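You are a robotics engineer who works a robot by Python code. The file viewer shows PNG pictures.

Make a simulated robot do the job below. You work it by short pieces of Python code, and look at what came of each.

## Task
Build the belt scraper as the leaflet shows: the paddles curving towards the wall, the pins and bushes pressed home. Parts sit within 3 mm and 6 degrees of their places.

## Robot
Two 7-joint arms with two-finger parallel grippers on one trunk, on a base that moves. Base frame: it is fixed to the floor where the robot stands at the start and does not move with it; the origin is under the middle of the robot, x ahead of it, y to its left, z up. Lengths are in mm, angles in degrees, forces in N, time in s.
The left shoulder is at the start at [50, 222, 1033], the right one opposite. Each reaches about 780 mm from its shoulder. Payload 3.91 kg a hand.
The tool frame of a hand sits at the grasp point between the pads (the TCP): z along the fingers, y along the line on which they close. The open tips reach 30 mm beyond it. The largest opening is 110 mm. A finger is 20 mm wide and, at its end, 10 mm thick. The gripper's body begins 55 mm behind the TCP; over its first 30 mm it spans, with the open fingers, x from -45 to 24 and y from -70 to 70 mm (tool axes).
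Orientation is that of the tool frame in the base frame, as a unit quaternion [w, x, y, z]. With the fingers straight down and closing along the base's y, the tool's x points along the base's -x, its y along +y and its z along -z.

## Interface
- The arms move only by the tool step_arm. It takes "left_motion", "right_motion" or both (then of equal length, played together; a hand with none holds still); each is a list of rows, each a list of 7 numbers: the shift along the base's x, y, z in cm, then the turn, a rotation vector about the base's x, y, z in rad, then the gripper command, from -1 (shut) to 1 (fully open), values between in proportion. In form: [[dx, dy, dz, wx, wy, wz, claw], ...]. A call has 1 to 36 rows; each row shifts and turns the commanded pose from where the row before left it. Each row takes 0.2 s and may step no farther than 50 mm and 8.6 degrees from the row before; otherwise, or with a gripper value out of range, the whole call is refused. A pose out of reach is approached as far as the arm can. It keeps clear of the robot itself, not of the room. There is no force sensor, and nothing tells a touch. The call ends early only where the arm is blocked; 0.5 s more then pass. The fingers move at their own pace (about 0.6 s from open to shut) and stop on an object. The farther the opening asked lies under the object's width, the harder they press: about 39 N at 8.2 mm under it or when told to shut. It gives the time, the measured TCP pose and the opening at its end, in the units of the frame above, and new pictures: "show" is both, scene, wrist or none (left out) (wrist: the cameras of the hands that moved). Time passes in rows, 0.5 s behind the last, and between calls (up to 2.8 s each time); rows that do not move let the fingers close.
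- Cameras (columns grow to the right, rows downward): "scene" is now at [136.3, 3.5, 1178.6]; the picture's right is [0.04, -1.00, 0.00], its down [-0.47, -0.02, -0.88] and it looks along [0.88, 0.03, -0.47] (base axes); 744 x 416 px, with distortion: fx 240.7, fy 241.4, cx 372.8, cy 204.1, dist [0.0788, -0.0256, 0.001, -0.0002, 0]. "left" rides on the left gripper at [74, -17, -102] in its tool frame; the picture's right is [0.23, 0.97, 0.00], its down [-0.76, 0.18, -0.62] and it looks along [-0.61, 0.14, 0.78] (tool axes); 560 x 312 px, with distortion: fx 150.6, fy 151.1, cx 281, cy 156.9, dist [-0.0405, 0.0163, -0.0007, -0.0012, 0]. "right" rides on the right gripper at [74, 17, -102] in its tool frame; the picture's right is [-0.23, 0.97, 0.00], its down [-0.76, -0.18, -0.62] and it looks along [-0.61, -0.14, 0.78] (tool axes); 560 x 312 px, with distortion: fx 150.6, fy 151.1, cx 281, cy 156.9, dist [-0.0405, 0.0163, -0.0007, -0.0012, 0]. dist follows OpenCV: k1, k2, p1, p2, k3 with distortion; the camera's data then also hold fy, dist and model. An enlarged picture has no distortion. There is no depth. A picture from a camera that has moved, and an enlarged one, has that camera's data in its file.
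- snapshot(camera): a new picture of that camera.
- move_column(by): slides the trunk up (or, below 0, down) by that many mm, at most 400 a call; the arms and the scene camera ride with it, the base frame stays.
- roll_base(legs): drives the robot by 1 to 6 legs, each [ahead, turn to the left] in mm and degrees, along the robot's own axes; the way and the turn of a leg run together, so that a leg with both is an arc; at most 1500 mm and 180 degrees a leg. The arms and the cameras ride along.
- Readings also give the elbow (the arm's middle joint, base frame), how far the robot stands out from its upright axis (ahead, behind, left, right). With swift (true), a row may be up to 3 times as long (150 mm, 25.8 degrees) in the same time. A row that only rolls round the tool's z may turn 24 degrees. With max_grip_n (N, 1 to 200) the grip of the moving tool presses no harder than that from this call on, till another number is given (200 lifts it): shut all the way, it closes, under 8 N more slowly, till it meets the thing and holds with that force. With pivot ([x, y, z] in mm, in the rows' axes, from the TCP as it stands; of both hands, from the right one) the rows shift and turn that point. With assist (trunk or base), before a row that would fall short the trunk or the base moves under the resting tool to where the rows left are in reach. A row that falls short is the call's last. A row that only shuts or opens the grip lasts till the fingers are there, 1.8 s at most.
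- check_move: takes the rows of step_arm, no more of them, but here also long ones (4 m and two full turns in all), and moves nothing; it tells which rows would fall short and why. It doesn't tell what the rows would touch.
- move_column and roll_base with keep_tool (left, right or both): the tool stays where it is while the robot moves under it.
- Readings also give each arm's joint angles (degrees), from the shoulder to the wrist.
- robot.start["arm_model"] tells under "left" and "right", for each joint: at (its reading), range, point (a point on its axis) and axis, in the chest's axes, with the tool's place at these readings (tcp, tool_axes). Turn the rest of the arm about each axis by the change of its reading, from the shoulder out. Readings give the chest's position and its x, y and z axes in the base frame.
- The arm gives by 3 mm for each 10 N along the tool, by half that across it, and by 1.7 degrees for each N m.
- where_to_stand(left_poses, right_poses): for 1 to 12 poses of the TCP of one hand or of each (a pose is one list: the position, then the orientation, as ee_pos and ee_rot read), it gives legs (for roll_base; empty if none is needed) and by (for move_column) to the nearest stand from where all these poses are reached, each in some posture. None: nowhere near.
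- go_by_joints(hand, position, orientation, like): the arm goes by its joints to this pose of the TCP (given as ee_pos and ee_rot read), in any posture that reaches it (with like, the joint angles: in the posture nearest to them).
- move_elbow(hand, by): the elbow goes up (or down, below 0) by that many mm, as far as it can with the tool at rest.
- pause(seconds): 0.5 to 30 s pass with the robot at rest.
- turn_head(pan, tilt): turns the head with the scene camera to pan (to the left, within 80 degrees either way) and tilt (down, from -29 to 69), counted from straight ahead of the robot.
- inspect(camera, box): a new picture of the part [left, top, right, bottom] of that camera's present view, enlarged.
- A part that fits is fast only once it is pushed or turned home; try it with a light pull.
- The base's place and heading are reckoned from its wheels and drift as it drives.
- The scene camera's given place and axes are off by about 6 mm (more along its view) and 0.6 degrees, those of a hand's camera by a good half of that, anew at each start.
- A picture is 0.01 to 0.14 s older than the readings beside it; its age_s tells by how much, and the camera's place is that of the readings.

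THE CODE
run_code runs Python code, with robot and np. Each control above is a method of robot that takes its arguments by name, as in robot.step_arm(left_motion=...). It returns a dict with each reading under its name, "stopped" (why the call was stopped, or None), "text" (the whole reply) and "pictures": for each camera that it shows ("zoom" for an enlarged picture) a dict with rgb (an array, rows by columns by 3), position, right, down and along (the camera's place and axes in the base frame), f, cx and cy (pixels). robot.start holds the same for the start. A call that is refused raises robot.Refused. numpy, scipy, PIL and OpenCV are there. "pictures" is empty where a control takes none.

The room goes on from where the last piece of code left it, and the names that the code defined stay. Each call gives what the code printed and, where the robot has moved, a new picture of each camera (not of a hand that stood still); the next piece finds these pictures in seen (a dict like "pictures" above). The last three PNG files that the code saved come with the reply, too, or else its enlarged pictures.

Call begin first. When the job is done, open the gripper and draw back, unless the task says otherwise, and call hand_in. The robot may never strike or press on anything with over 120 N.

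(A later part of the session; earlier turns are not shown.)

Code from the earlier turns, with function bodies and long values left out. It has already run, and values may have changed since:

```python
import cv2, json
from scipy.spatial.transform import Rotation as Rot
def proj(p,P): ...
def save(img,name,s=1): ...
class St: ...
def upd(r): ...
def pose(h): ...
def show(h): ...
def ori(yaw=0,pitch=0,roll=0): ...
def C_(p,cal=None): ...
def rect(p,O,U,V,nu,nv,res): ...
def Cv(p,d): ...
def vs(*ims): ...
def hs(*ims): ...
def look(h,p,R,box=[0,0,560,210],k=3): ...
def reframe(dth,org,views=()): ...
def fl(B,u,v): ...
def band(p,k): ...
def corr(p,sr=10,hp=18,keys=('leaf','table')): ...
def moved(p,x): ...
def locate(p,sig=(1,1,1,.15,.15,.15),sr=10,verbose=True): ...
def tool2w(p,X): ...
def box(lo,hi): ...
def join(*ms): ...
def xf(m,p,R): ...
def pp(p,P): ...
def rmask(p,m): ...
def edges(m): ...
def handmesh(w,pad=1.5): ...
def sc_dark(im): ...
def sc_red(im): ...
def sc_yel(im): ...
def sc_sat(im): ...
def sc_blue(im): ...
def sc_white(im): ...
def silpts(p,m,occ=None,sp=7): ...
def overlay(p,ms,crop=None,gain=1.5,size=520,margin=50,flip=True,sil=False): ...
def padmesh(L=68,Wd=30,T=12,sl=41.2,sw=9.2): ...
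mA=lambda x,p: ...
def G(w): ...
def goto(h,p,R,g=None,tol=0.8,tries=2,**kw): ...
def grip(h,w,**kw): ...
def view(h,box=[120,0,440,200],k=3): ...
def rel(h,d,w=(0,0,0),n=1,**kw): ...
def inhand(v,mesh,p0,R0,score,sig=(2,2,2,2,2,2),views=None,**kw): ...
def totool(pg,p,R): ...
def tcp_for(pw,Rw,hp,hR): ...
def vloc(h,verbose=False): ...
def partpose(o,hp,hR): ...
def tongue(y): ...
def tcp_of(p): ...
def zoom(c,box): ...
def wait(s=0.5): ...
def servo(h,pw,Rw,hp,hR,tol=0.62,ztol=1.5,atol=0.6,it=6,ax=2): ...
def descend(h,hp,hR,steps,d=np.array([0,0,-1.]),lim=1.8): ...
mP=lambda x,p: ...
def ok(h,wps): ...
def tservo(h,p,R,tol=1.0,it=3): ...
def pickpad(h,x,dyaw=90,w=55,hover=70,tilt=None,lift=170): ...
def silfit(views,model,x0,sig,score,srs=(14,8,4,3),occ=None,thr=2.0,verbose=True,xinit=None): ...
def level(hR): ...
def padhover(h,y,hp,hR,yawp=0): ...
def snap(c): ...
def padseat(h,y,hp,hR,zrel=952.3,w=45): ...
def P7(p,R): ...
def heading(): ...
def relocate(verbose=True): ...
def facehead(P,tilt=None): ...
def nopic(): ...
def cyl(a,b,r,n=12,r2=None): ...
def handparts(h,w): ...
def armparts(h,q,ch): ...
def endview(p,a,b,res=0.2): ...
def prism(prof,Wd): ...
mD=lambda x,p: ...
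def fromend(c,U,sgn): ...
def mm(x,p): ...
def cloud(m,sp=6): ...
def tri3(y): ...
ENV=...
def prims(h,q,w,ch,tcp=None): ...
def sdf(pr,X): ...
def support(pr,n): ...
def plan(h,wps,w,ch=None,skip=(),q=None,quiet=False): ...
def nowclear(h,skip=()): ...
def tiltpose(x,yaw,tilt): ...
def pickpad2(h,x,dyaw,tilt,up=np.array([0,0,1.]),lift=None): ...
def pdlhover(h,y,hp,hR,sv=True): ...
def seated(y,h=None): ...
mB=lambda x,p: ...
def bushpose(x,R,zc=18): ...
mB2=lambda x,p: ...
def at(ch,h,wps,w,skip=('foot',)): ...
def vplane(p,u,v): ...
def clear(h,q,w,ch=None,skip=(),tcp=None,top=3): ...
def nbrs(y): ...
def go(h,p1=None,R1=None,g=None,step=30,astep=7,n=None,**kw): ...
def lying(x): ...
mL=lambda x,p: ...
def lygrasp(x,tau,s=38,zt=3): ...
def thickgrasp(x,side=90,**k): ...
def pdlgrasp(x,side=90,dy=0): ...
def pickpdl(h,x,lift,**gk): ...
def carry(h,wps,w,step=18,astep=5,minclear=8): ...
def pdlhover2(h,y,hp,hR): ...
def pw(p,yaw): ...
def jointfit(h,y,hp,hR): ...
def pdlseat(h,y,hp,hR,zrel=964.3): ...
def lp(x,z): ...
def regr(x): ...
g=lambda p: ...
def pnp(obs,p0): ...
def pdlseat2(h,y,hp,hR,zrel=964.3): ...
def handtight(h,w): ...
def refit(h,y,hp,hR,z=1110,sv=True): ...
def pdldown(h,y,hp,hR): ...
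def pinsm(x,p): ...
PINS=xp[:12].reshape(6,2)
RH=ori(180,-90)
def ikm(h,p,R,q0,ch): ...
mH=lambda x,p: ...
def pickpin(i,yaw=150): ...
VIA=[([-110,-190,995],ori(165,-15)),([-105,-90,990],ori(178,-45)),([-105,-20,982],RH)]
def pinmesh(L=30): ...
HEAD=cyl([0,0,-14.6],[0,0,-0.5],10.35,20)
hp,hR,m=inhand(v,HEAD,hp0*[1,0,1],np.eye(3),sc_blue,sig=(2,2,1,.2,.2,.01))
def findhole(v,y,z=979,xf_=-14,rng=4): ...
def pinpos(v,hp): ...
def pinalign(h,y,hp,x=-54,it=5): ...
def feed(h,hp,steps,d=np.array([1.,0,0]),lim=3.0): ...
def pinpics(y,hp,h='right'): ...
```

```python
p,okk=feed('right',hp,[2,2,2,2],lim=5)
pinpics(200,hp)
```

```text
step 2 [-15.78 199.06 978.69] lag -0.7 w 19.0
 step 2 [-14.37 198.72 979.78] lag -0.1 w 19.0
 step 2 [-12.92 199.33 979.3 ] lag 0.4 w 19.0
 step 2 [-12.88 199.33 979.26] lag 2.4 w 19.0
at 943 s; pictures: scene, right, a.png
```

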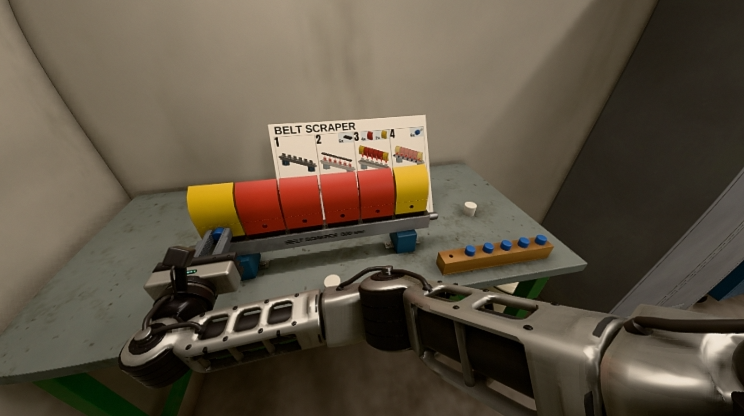

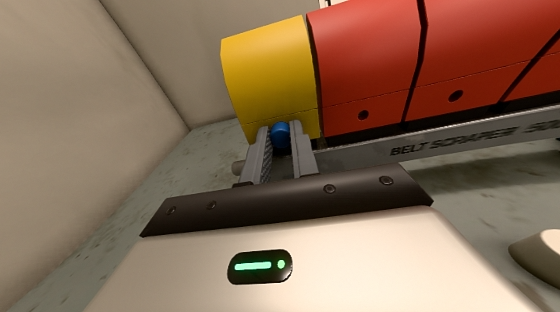

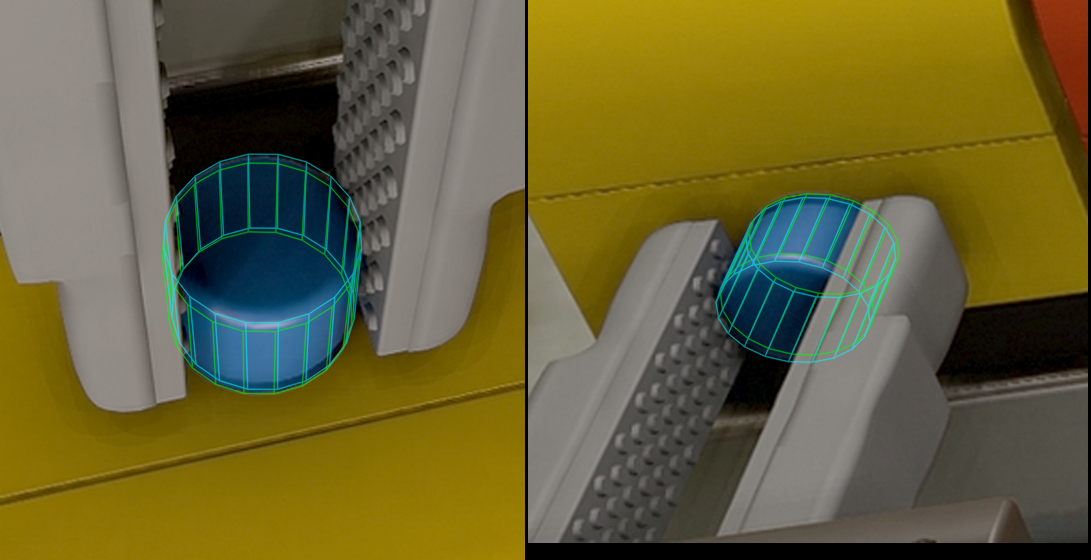

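```python
p,okk=feed('right',hp,[3],lim=5)
print('relax/pull')
p,okk=feed('right',hp,[4,4,2,2],d=np.array([-1.,0,0]),lim=50)
pinpics(200,hp)
```

```text
step 3 [-12.83 199.32 979.27] lag 2.9 w 19.0
relax/pull
 step 4 [-12.57 199.39 979.13] lag 4.3 w 19.0
 step 4 [-12.61 199.3  979.14] lag 8.2 w 19.0
 step 2 [-12.54 199.27 979.14] lag 10.3 w 19.0
 step 2 [-12.55 199.09 978.87] lag 12.3 w 19.0
at 949 s; pictures: scene, right, a.png
```

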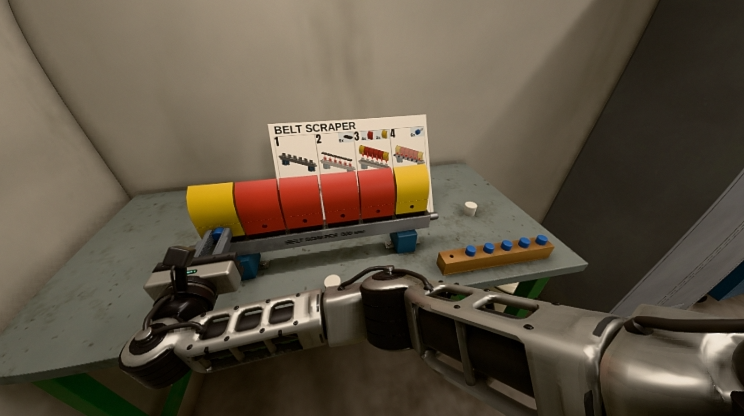

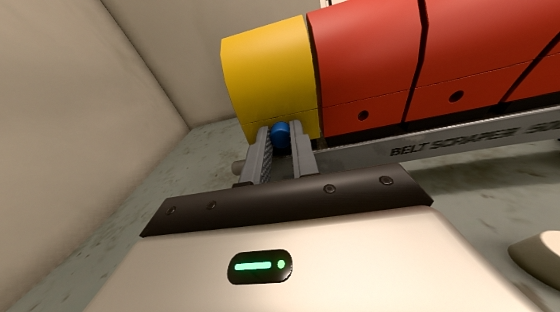

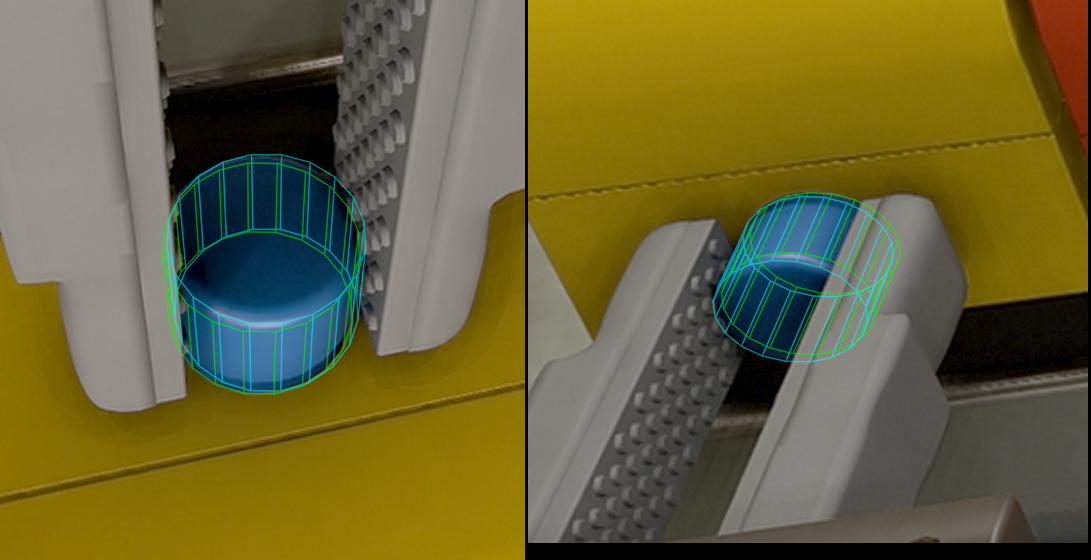

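```python
rel('right',[2,0,0]); grip('right',36); rel('right',[-50,0,0],n=5); wait()
v=view('right',[200,60,360,170],5); s=C_(snap('scene')); c=proj(s,[-20,200,979])[0]; s=view('scene',[c[0]-30,c[1]-22,c[0]+30,c[1]+22],6)
home=cyl([-29,200,979.2],[-14,200,979.2],10.3,20)
save(hs(overlay(v,[home],size=560,margin=90),overlay(s,[home],size=560,margin=90)),'a.png')
show('right')
```

```text
right pos [-96.18 197.63 979.7 ] z [ 1. -0. -0.] y [-0. -1.  0.] w 36.0 q [50.1, -10.2, -85.7, 74.9, -40.7, -96.6, -90.0] elb [-269.18  -89.51  996.2 ]
at 952 s; pictures: scene, right, a.png
```

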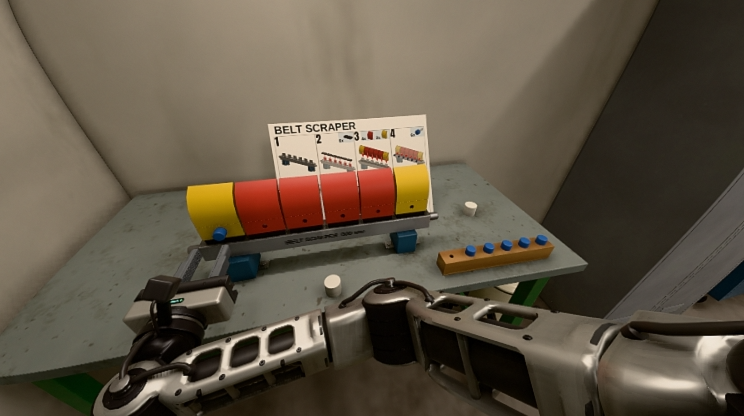

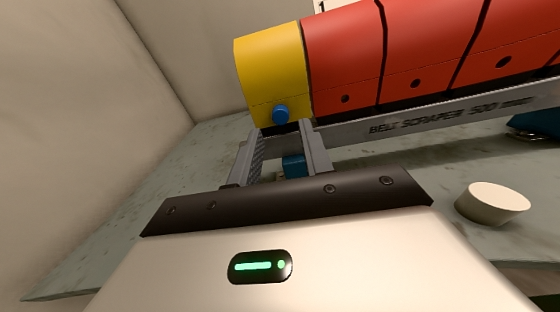

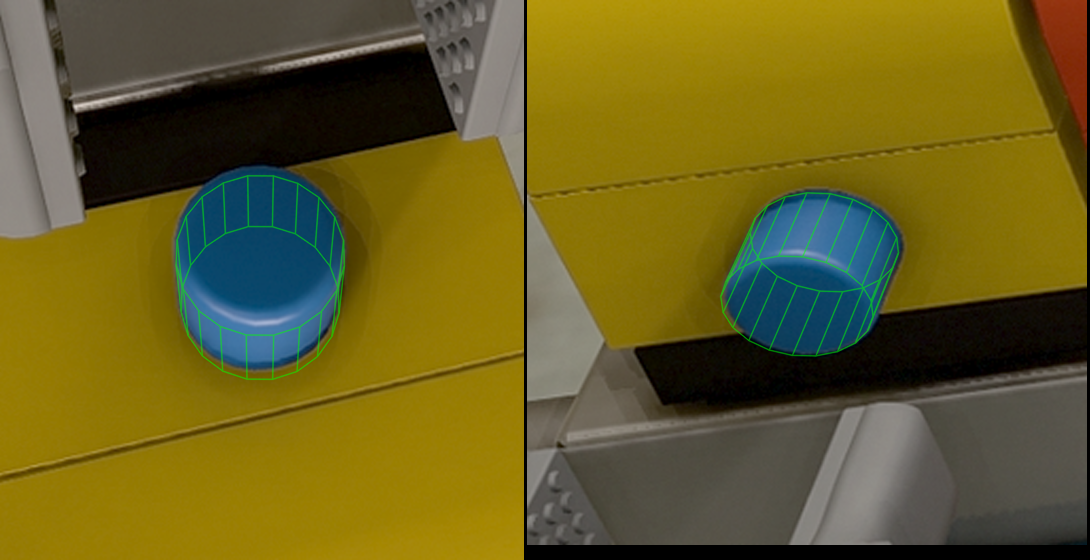

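```python
ENV['mp0']=np.array([[x,200+a,979+b] for x in (-29,-21) for a in (-10,0,10) for b in (-10,0,10)],float)
print(type(ENV['rack']),np.shape(ENV['rack']))
BACK=[(np.array(p,float),R) for p,R in VIA[::-1]]
print(ok('right',BACK))
for p,R in BACK:
    go('right',p,R,step=30,astep=6); print(np.round(p),nowclear('right',('foot',)))
show('right')
c=PINS[1]; print(c, ok('right',[(np.array([c[0]-10,c[1]-8,1030]),ori(150,0)),(np.array([c[0],c[1],923]),ori(150,0))]))
nopic()
```

```text
<class 'numpy.ndarray'> (1522, 3)
True
[-105.  -20.  982.] [(57, 'tip', 'beam'), (59, 'tip', 'p-40'), (59, 'tip', 'p40')]
[-105.  -90.  990.] [(61, 'tip', 'beam'), (62, 'tip', 'p-40'), (63, 'tip', 'p-120')]
[-110. -190.  995.] [(67, 'tip', 'beam'), (71, 'tip', 'p-200'), (72, 'tip', 'p-120')]
right pos [-108.62 -190.15  994.4 ] z [ 0.25 -0.07 -0.96] y [-0.26 -0.96  0.01] w 36.0 q [53.7, 60.6, -47.6, 122.8, 65.1, -104.9, -102.0] elb [-279.2  -421.52 1096.4 ]
[ -99.54 -317.6 ] True
at 958 s; pictures: scene, right, n.png
```

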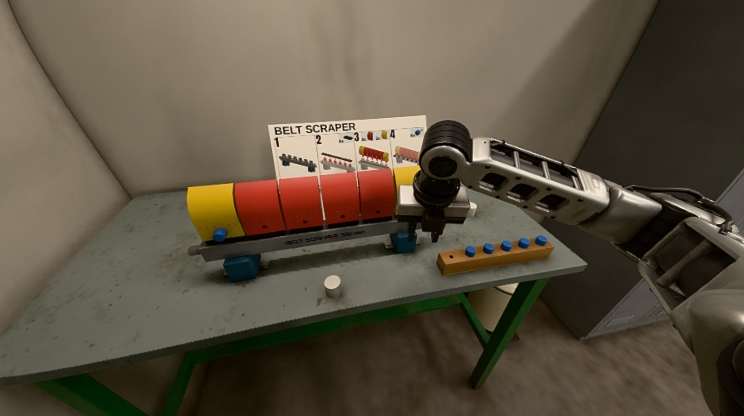

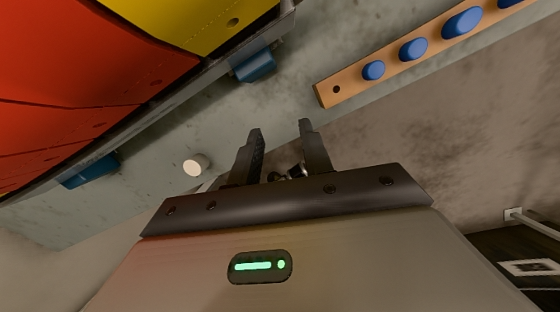

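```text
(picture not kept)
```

```python
hp0,v2=pickpin(1,150); print(hp0); show('right')
v=view('right',[200,60,360,170],5); hp,hR,m=inhand(v,HEAD,hp0*[1,0,1],np.eye(3),sc_blue,sig=(2,2,1,.2,.2,.01)); print(hp)
save(overlay(v,[m],size=560,margin=120),'a.png')
```

```text
[(86, 'body', 'p-200'), (89, 'tip', 'beam'), (94, 'tip', 'pin1')]
fit [ -98.72 -318.31] n 33 med 0.27 bias -0.19 inl 0.94
fit [ -99.06 -317.9 ] n 33 med 0.54 bias -0.43 inl 0.94
fit [ -98.86 -317.4 ] n 34 med 0.48 bias -0.34 inl 0.85
tcp [ -98.57 -317.05  922.13] pin [ -98.86 -317.4 ]
grip 19.2
[-0.02  0.43 31.43]
right pos [ -99.37 -318.16  981.6 ] z [-0. -0. -1.] y [-0.5  -0.86  0.  ] w 19.2 q [45.8, 76.7, -40.7, 105.1, 82.6, -98.2, -113.3] elb [-340.82 -472.93 1135.1 ]
fit [ 0.4   0.05 -0.86  0.    0.01 -0.  ] n 19 med 0.56 bias -0.56 inl 0.74
[ 0.39  0.05 30.57]
at 968 s; pictures: scene, right, a.png
```

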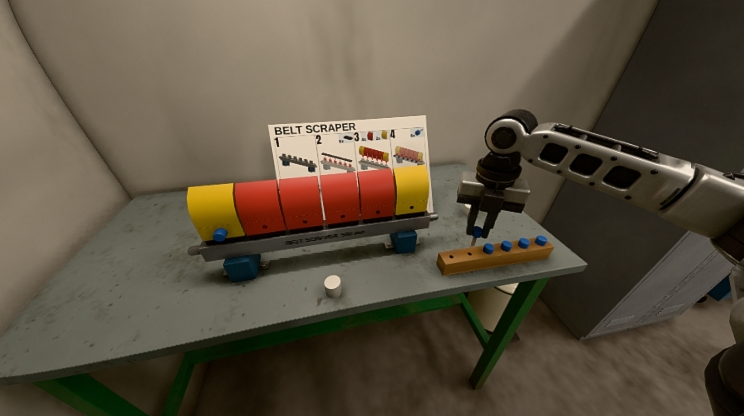

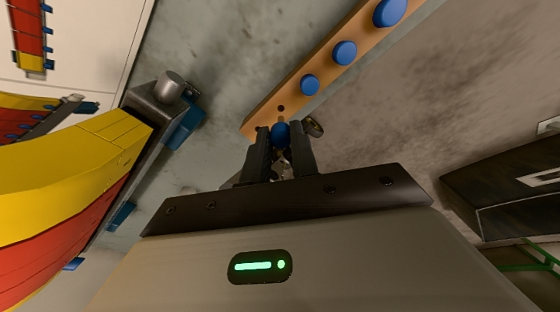

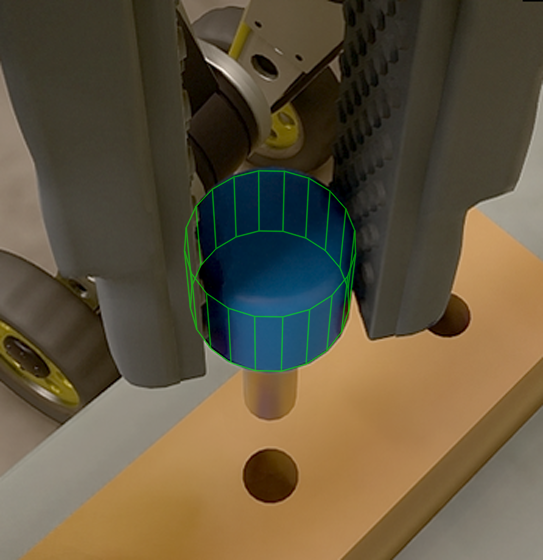

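```python
y=120
W_=VIA+[([-95,y,979],RH)]
print(ok('right',[(np.array(p,float),R) for p,R in W_]))
carry('right',W_,19)
wait(); v=view('right',[200,60,360,170],5); hp,hR,m=inhand(v,HEAD,hp0*[1,0,1],np.eye(3),sc_blue,sig=(2,2,1,.2,.2,.01)); print(hp)
v,H_=pinalign('right',y,hp)
pinpics(y,hp)
```

```text
True
[-110 -190  995] 19.2 [(69, 'tip', 'beam'), (73, 'tip', 'p-200'), (75, 'tip', 'p-120')]
[-105  -90  990] 19.2 [(64, 'tip', 'beam'), (64, 'tip', 'p-40'), (65, 'tip', 'p-120')]
[-105  -20  982] 19.2 [(57, 'tip', 'beam'), (60, 'tip', 'p-40'), (60, 'tip', 'p40')]
[-95 120 979] 19.2 [(48, 'tip', 'beam'), (51, 'tip', 'p120'), (56, 'tip', 'p200')]
fit [ 0.6  -0.11 -0.65  0.    0.01  0.  ] n 19 med 0.55 bias -0.55 inl 0.58
[ 0.59 -0.11 30.78]
 hole [-14.  120.  978.4] 0.81 4.95 pin [-63.82 119.16 979.21] a [-0.1  -0.01 -0.05]
 hole [-14.  119.4 977.8] 0.64 5.1000000000000005 pin [-55.27 120.03 979.13] a [-0.06 -0.08 -0.06]
 hole [-14.  119.4 977.8] 0.63 5.1000000000000005 pin [-55.27 120.01 979.01] a [-0.06 -0.08 -0.05]
 hole [-14.  119.1 976.7] 0.63 5.1000000000000005 pin [-54.17 120.43 977.04] a [ 0.04 -0.14 -0.03]
 hole [-14.  119.8 978. ] 0.63 5.1000000000000005 pin [-54.34 120.18 977.95] a [-0.09  0.06 -0.04]
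at 981 s; pictures: scene, right, a.png
```

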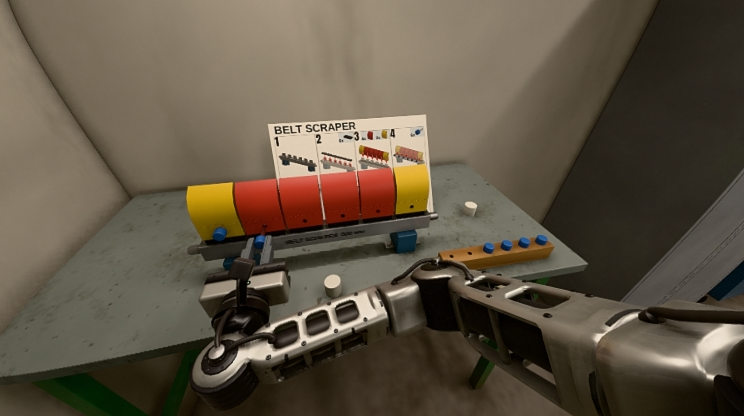

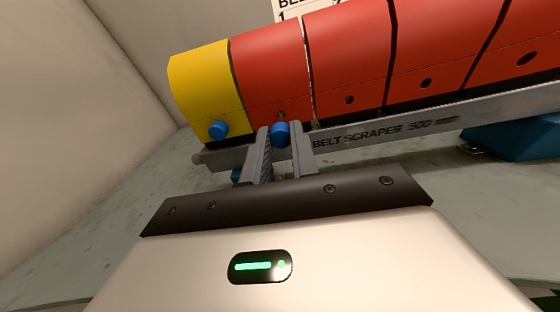

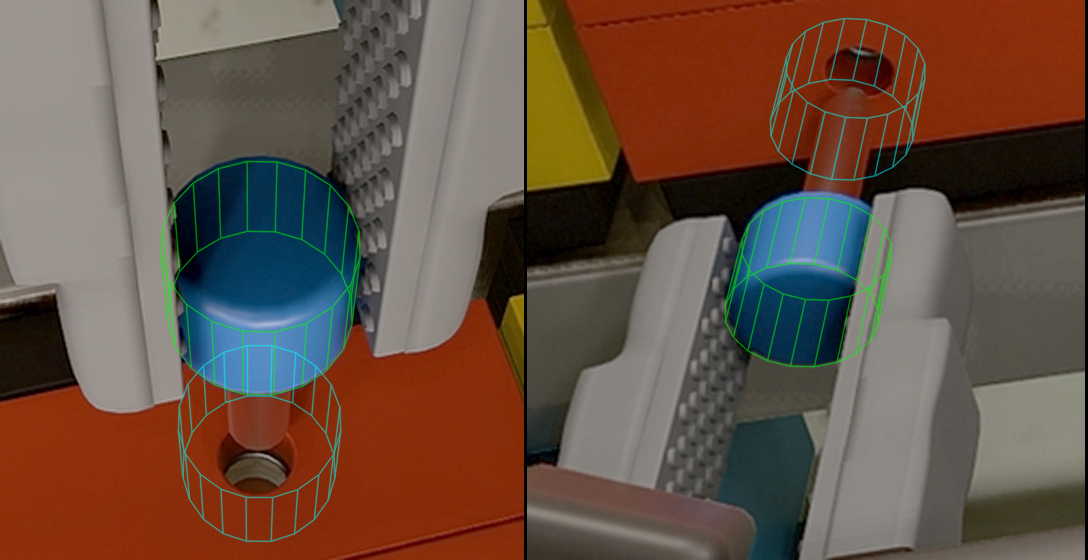

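```python
hp=np.array([0.,-0.1,32.0])
p,okk=feed('right',hp,[5,3,3,3,4,4,3],lim=3)
pinpics(y,hp)
```

```text
step 5 [-46.41 120.03 976.66] lag -1.2 w 19.2
 step 3 [-45.17 119.61 976.71] lag 0.6 w 19.2
 step 3 [-41.39 119.64 976.08] lag -0.2 w 19.2
 step 3 [-38.63 119.6  977.07] lag 0.0 w 19.2
 step 4 [-35.69 119.71 976.09] lag 1.1 w 19.2
 step 4 [-32.09 118.8  977.96] lag 1.5 w 19.2
 step 3 [-28.64 119.95 977.27] lag 1.0 w 19.2
at 989 s; pictures: scene, right, a.png
```

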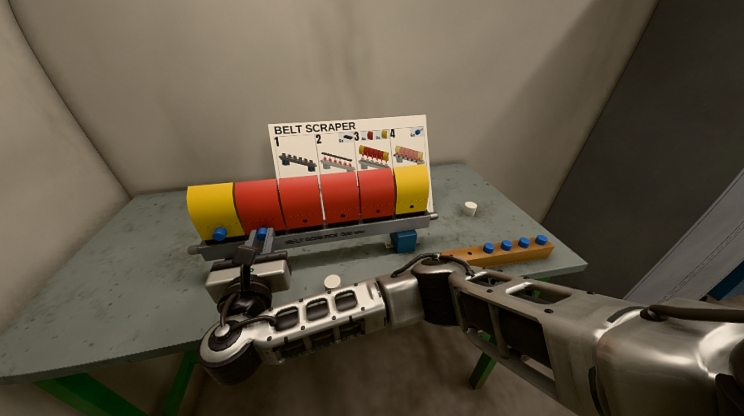

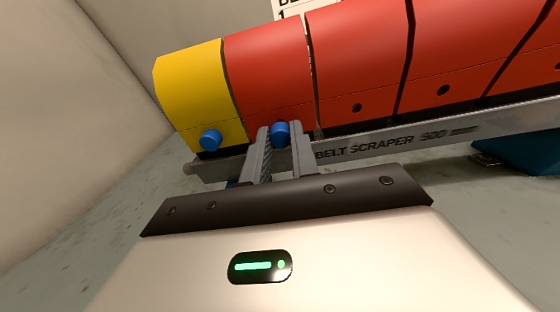

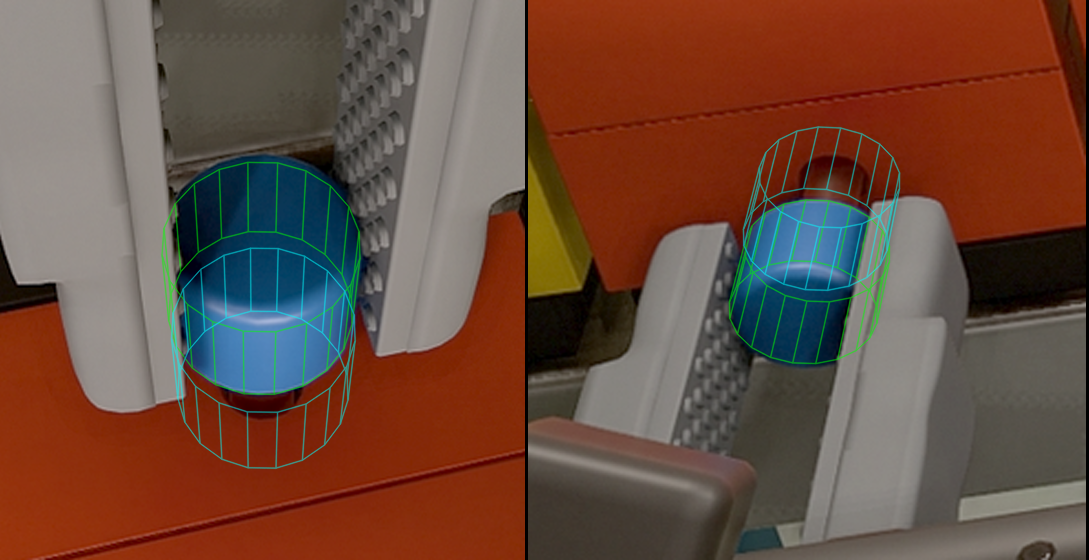

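```python
rel('right',[0,0,1.0])
p,okk=feed('right',hp,[3,3,3,3,3,3,2,2,2],lim=8)
pinpics(y,hp)
```

```text
step 3 [-27.05 119.57 976.96] lag 2.2 w 19.2
 step 3 [-26.18 118.8  977.61] lag 4.4 w 19.2
 step 3 [-22.88 119.13 977.3 ] lag 4.1 w 19.2
 step 3 [-20.38 119.47 977.07] lag 4.5 w 19.2
 step 3 [-15.57 119.07 977.19] lag 2.7 w 19.2
 step 3 [-13.39 119.02 977.44] lag 3.6 w 19.2
 step 2 [-12.21 119.74 977.39] lag 4.4 w 19.2
 step 2 [-12.22 119.79 977.39] lag 6.4 w 19.2
 step 2 [-12.24 119.65 977.63] lag 8.4 w 19.2
RESISTS
at 1000 s; pictures: scene, right, a.png
```

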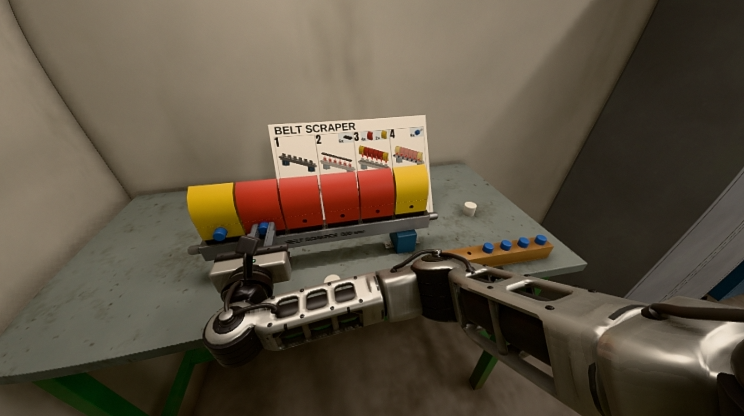

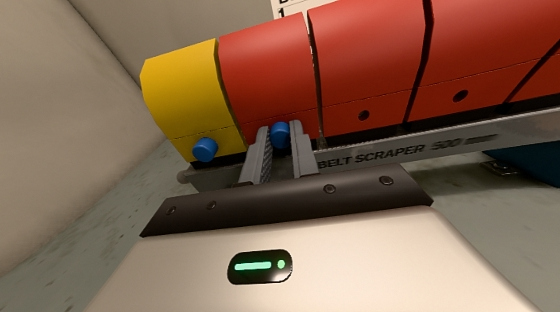

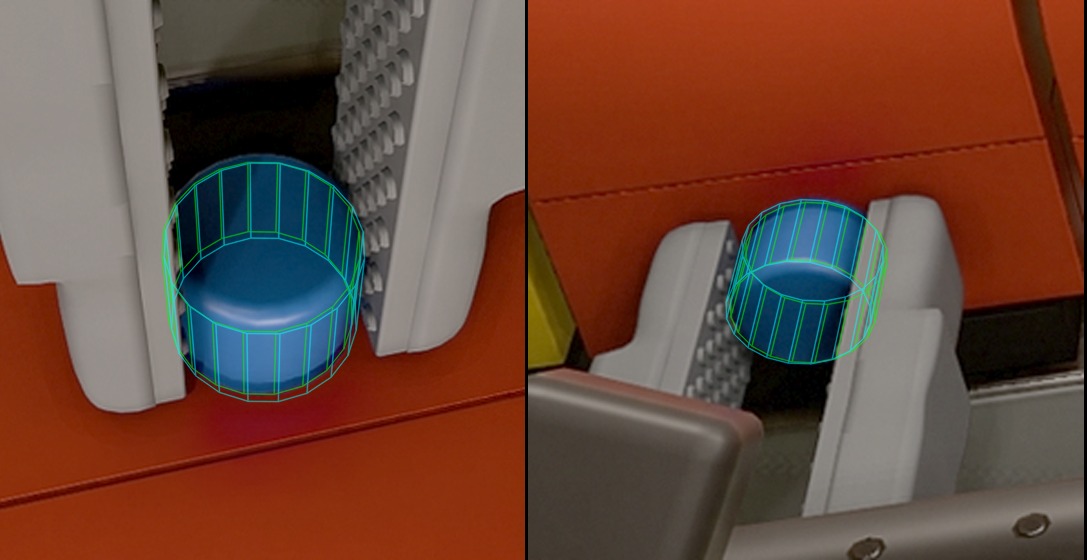

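```python
def finish(y,hp,lag,h='right'):
    rel(h,[-lag,0,0],n=3); wait(); grip(h,30); wait(); rel(h,[-5,0,0],n=2); wait(); print('regrip',grip(h,0)); wait()
    hp2=hp+[0,0,5]
    p,_=feed(h,hp2,[4,4],lim=20); p,_=feed(h,hp2,[8,3],d=np.array([-1.,0,0]),lim=50)
    rel(h,[3,0,0]); grip(h,36); rel(h,[-45,0,0],n=5); wait()
    v=view(h,[200,60,360,170],5); s=C_(snap('scene')); c=proj(s,[-20,y,979])[0]; s=view('scene',[c[0]-30,c[1]-22,c[0]+30,c[1]+22],6)
    home=cyl([-29,y,979.2],[-14,y,979.2],10.3,20)
    save(hs(overlay(v,[home],size=560,margin=90),overlay(s,[home],size=560,margin=90)),'a.png')
    ENV[f'mp{y}']=np.array([[x,y+a,979+b] for x in (-29,-21) for a in (-10,0,10) for b in (-10,0,10)],float)
finish(y,hp,8.4); show('right')
```

```text
!! SHORT right [-8.46  0.08  0.  ] [-0.05 -0.1  -0.1 ] []
regrip 19.0
 step 4 [-12.02 120.11 977.27] lag 4.0 w 19.0
 step 4 [-11.98 120.15 977.28] lag 8.0 w 19.0
!! SHORT right [-8.  0.  0.] [0. 0. 0.] []
 step 8 [-11.98 120.19 977.29] lag 8.0 w 19.0
 step 3 [-12.   120.13 977.29] lag 11.0 w 19.0
right pos [-93.64 118.07 977.8 ] z [1. 0. 0.] y [ 0.   -1.    0.01] w 35.9 q [50.2, 5.7, -88.6, 94.6, -39.9, -101.0, -90.8] elb [-244.99 -166.94  988.  ]
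at 1013 s; pictures: scene, right, a.png
```

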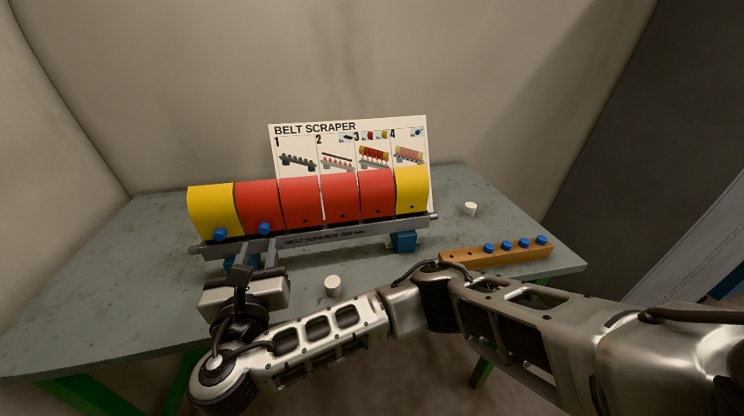

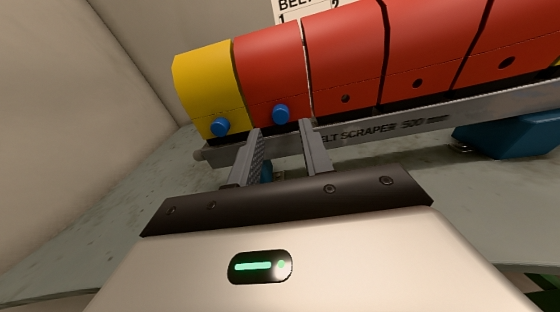

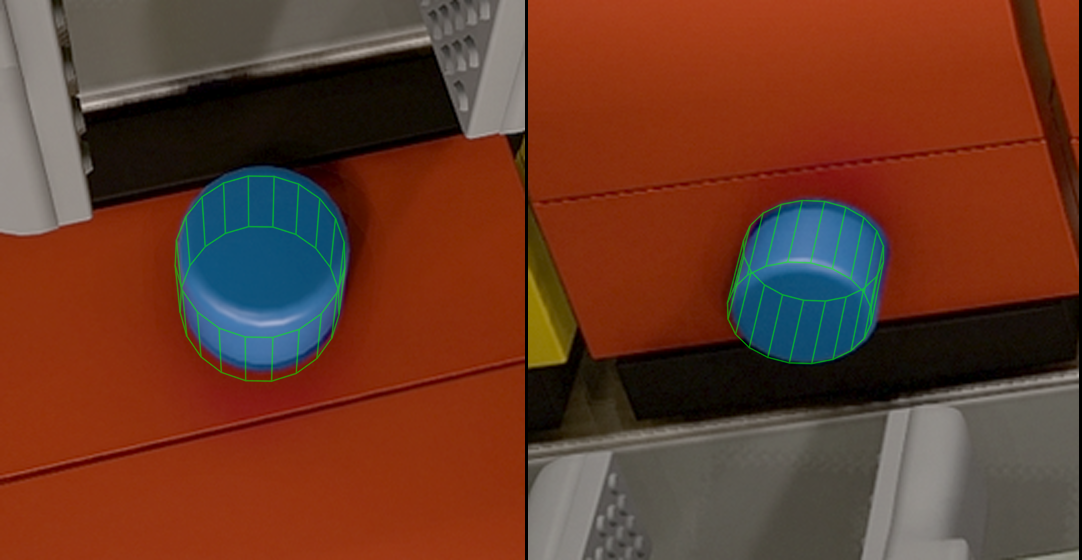

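```python
def fetch(i,yaw,back):
    assert ok('right',back)
    for p,R in back:
        go('right',p,R,step=30,astep=6); c=nowclear('right',('foot',)); print(np.round(p),c[0])
    c=PINS[i]
    assert ok('right',[(np.array([c[0]-10,c[1]-8,1030]),ori(yaw,0)),(np.array([c[0],c[1],923]),ori(yaw,0))])
    hp0,v2=pickpin(i,yaw); print(hp0); show('right')
    v=view('right',[200,60,360,170],5); hp,hR,m=inhand(v,HEAD,hp0*[1,0,1],np.eye(3),sc_blue,sig=(2,2,.4,.2,.2,.01)); print(hp)
    save(overlay(v,[m],size=560,margin=120),'b.png')
    return hp0,hp
hp0,hp=fetch(2,150,BACK)
```

```text
[-105.  -20.  982.] (60, 'tip', 'beam')
[-105.  -90.  990.] (60, 'tip', 'beam')
[-110. -190.  995.] (69, 'tip', 'beam')
[(92, 'tip', 'pin2'), (92, 'tip', 'pin3'), (102, 'tip', 'pin4')]
fit [ -98.96 -362.55] n 32 med 0.18 bias -0.04 inl 1.0
fit [ -99.24 -363.41] n 37 med 0.39 bias -0.18 inl 0.92
fit [ -97.53 -362.38] n 33 med 0.43 bias -0.2 inl 0.85
tcp [ -97.57 -361.86  924.25] pin [ -97.53 -362.38]
grip 19.2
[ 0.01  0.19 33.56]
right pos [ -98.86 -362.23  983.5 ] z [ 0.   -0.01 -1.  ] y [-0.5  -0.87  0.01] w 19.2 q [41.9, 82.0, -38.2, 101.4, 84.3, -95.1, -121.1] elb [-361.12 -483.64 1153.  ]
fit [ 0.09 -0.05 -0.18  0.    0.01 -0.  ] n 20 med 0.55 bias -0.55 inl 0.95
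[ 0.1  -0.05 33.38]
at 1028 s; pictures: scene, right, b.png
```

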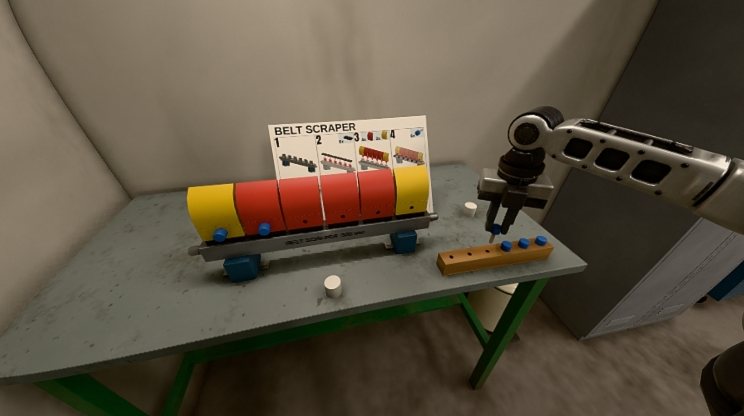

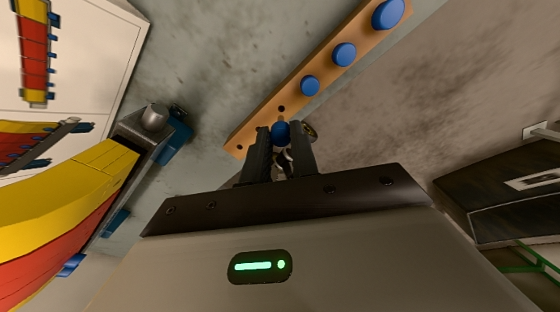

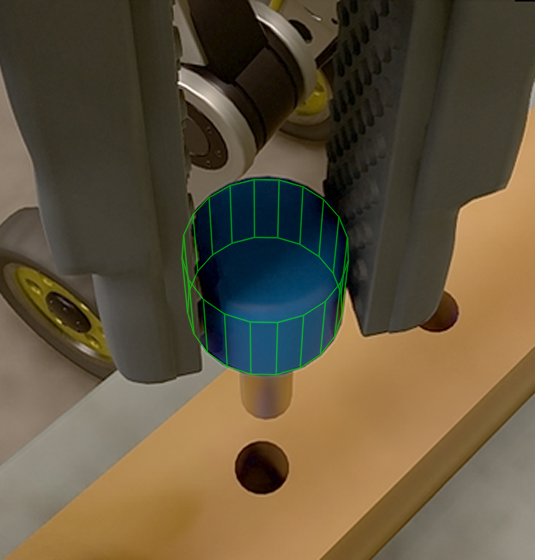

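```python
y=40
W_=VIA+[([-95,y,979],RH)]
assert ok('right',[(np.array(p,float),R) for p,R in W_])
carry('right',W_,19)
wait(); v=view('right',[200,60,360,170],5); hp,hR,m=inhand(v,HEAD,hp0*[1,0,1],np.eye(3),sc_blue,sig=(2,2,.4,.2,.2,.01)); print(hp)
v,H_=pinalign('right',y,hp)
pinpics(y,hp)
```

```text
[-110 -190  995] 19.2 [(70, 'tip', 'beam'), (74, 'tip', 'p-200'), (77, 'tip', 'p-120')]
[-105  -90  990] 19.2 [(60, 'tip', 'beam'), (62, 'tip', 'p-120'), (62, 'tip', 'p-40')]
[-105  -20  982] 19.2 [(57, 'tip', 'beam'), (60, 'tip', 'p-40'), (60, 'tip', 'p40')]
[-95  40 979] 19.2 [(48, 'tip', 'beam'), (51, 'tip', 'p40'), (55, 'tip', 'p120')]
fit [ 0.37 -0.18 -0.12  0.    0.01 -0.  ] n 20 med 0.46 bias -0.46 inl 0.6
[ 0.38 -0.18 33.44]
 hole [-14.   39.4 979. ] 0.72 4.95 pin [-61.4   40.93 981.22] a [-0.09  0.26 -0.18]
 hole [-14.   39.7 978.2] 0.61 5.1000000000000005 pin [-54.69  38.73 978.67] a [-0.03  0.24 -0.23]
 hole [-14.   40.4 978. ] 0.6 4.95 pin [-53.77  40.47 978.17] a [ 0.05  0.25 -0.26]
at 1039 s; pictures: scene, right, a.png
```

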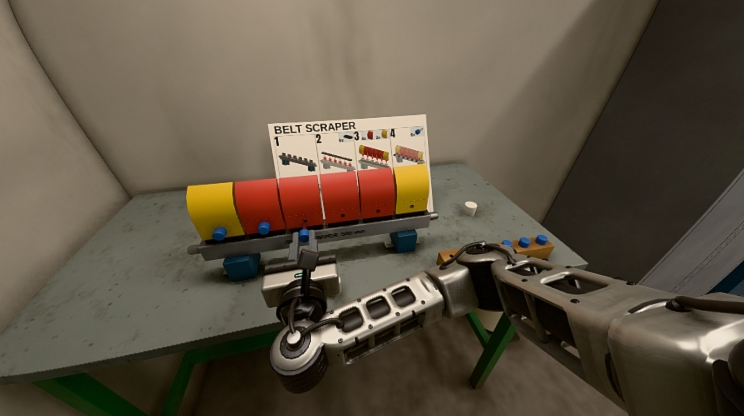

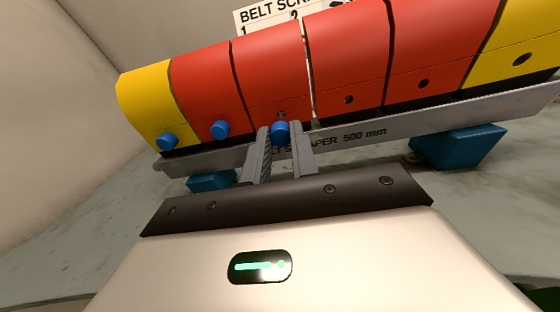

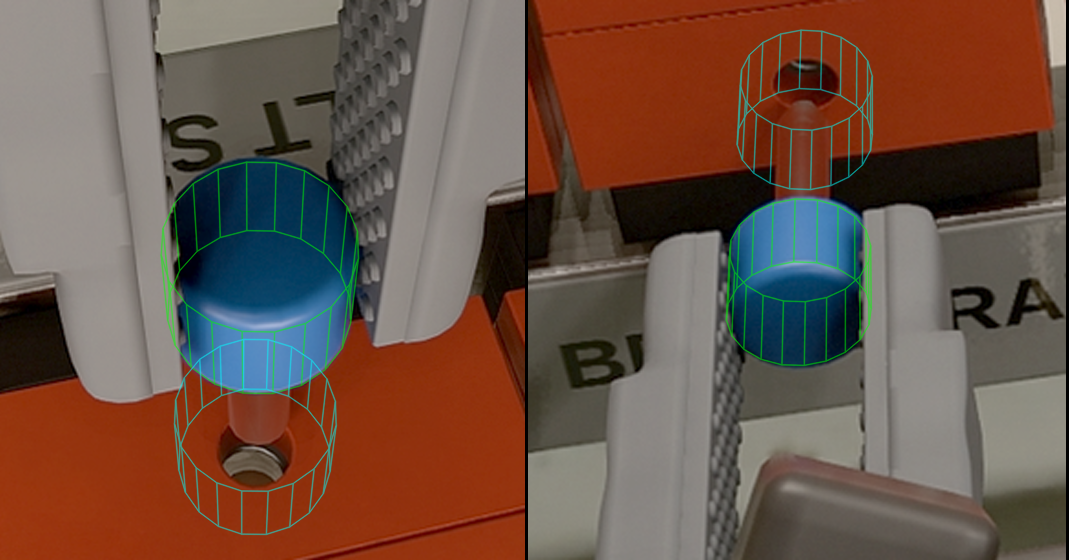

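```python
def insert(y,hp,h='right'):
    p,okk=feed(h,hp,[5,3,3,3,4,4],lim=3.2)
    if not okk: return p,None
    p0=p.copy(); tot=0
    for k in range(12):
        p,okk=feed(h,hp,[3],lim=20); tot+=3; lag=tot-(p[0]-p0[0])
        if lag>7.2: break
    print('end',p,'lag',lag); return p,lag
p,lag=insert(y,hp)
pinpics(y,hp)
```

```text
step 5 [-50.19  39.95 977.65] lag 1.5 w 19.2
 step 3 [-47.55  39.61 978.8 ] lag 1.9 w 19.2
 step 3 [-44.45  39.41 977.68] lag 1.8 w 19.2
 step 3 [-40.17  40.58 978.91] lag 0.5 w 19.2
 step 4 [-36.69  40.32 978.17] lag 1.0 w 19.2
 step 4 [-34.3   39.99 978.72] lag 2.7 w 19.2
 step 3 [-32.03  39.23 978.87] lag 0.8 w 19.2
 step 3 [-29.39  38.59 978.07] lag 0.4 w 19.2
 step 3 [-27.72  40.33 979.26] lag 1.4 w 19.2
 step 3 [-26.06  39.34 978.59] lag 1.3 w 19.2
 step 3 [-22.13  39.97 978.44] lag -0.9 w 19.2
 step 3 [-18.44  39.82 978.08] lag -0.6 w 19.2
 step 3 [-16.58  39.16 978.97] lag 1.1 w 19.2
 step 3 [-14.52  38.86 978.34] lag 0.9 w 19.2
 step 3 [-13.04  39.31 978.86] lag 1.5 w 19.2
 step 3 [-13.    39.31 978.84] lag 3.0 w 19.2
end [-13.    39.31 978.84] lag 8.704867552215589
at 1061 s; pictures: scene, right, a.png
```

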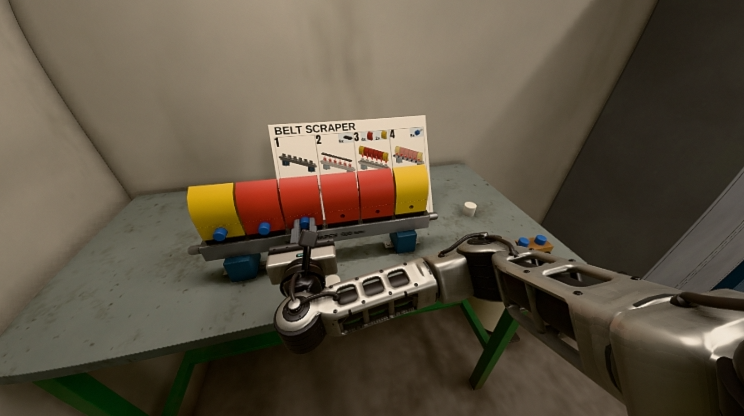

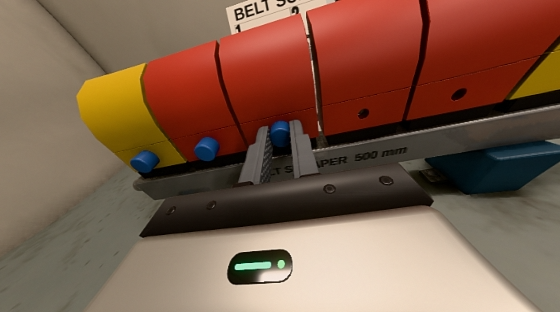

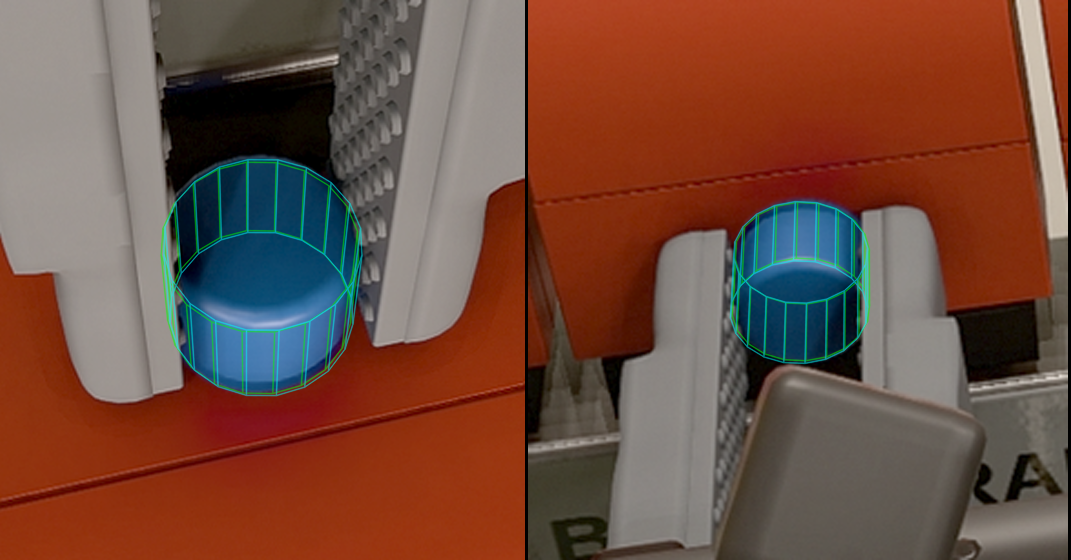

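```python
finish(y,hp,lag+1); show('right')
```

```text
!! SHORT right [-9.68  0.14  0.  ] [ 0.1  -0.05  0.1 ] []
regrip 19.1
 step 4 [-12.56  38.26 978.22] lag 3.9 w 19.1
 step 4 [-12.44  38.33 978.26] lag 7.8 w 19.1
!! SHORT right [-8.02 -0.14  0.  ] [0.08 0.03 0.08] []
 step 8 [-11.86  39.07 978.95] lag 8.6 w 19.1
 step 3 [-12.6   39.02 978.07] lag 10.8 w 19.1
right pos [-96.71  37.35 977.8 ] z [1.   0.   0.01] y [ 0.   -1.   -0.01] w 35.9 q [50.6, 21.2, -91.2, 110.5, -39.9, -102.7, -88.5] elb [-235.21 -248.26  997.8 ]
at 1075 s; pictures: scene, right, a.png
```

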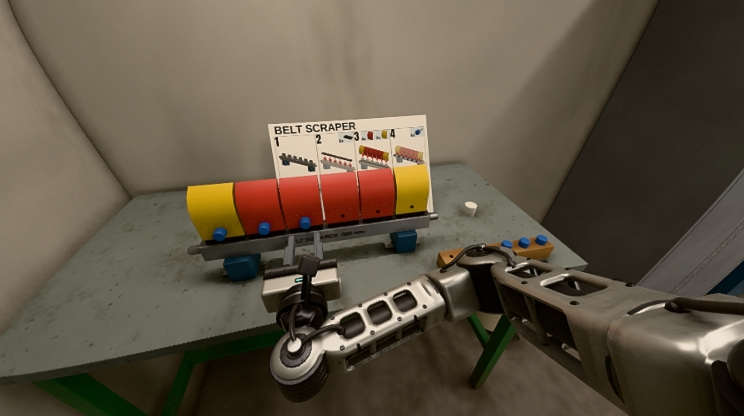

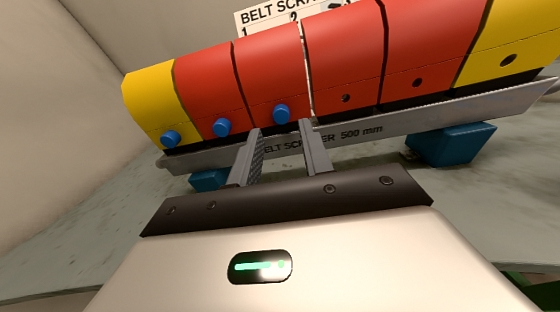

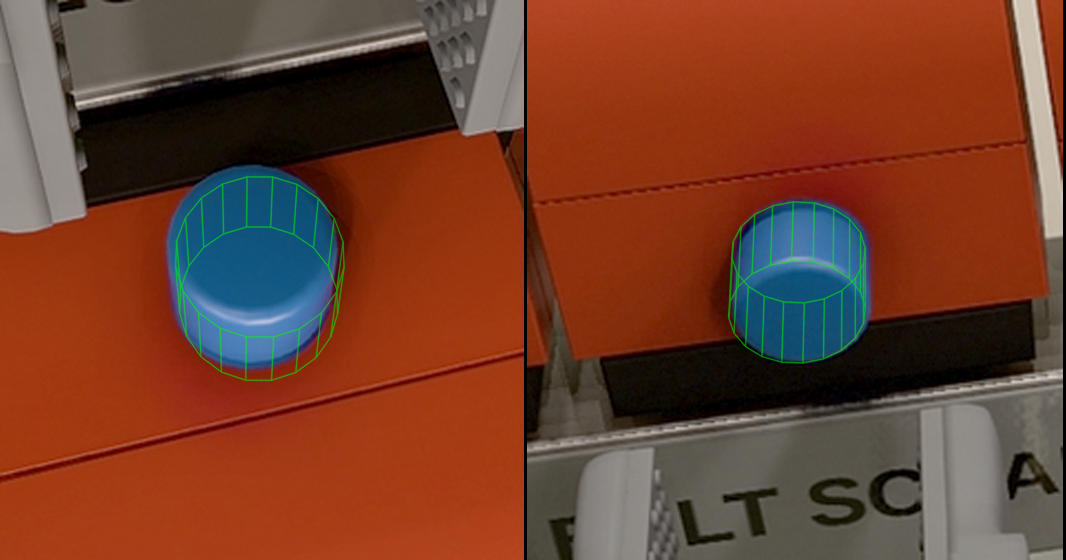

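```python
print([j['range'] for j in robot.start['arm_model']['right']['joints']] if 'joints' in robot.start['arm_model']['right'] else robot.start['arm_model']['right'].keys())
hp0,hp=fetch(3,145,BACK)
```

```text
dict_keys(['at', 'range', 'point', 'axis', 'slides', 'tcp', 'tool_axes'])
[-105.  -20.  982.] (49, 'tip', 'mp40')
[-105.  -90.  990.] (60, 'tip', 'beam')
[-110. -190.  995.] (68, 'tip', 'beam')
[(97, 'tip', 'pin3'), (98, 'tip', 'pin4'), (108, 'tip', 'pin5')]
fit [ -98.08 -408.89] n 30 med 0.21 bias 0.21 inl 1.0
fit [ -98.75 -407.86] n 35 med 0.46 bias -0.35 inl 0.97
fit [ -98.93 -408.47] n 34 med 0.39 bias -0.02 inl 0.94
tcp [ -98.22 -409.01  922.57] pin [ -98.93 -408.47]
grip 18.9
[-0.98 -0.06 31.87]
right pos [ -97.57 -410.06  981.4 ] z [ 0.  0. -1.] y [-0.58 -0.81  0.  ] w 18.9 q [39.8, 86.7, -38.7, 95.2, 87.5, -91.4, -124.7] elb [-372.84 -492.51 1165.4 ]
fit [ 0.14  0.01 -0.14  0.    0.01 -0.  ] n 18 med 0.71 bias -0.71 inl 0.67
[-0.85  0.01 31.73]
at 1090 s; pictures: scene, right, b.png
```

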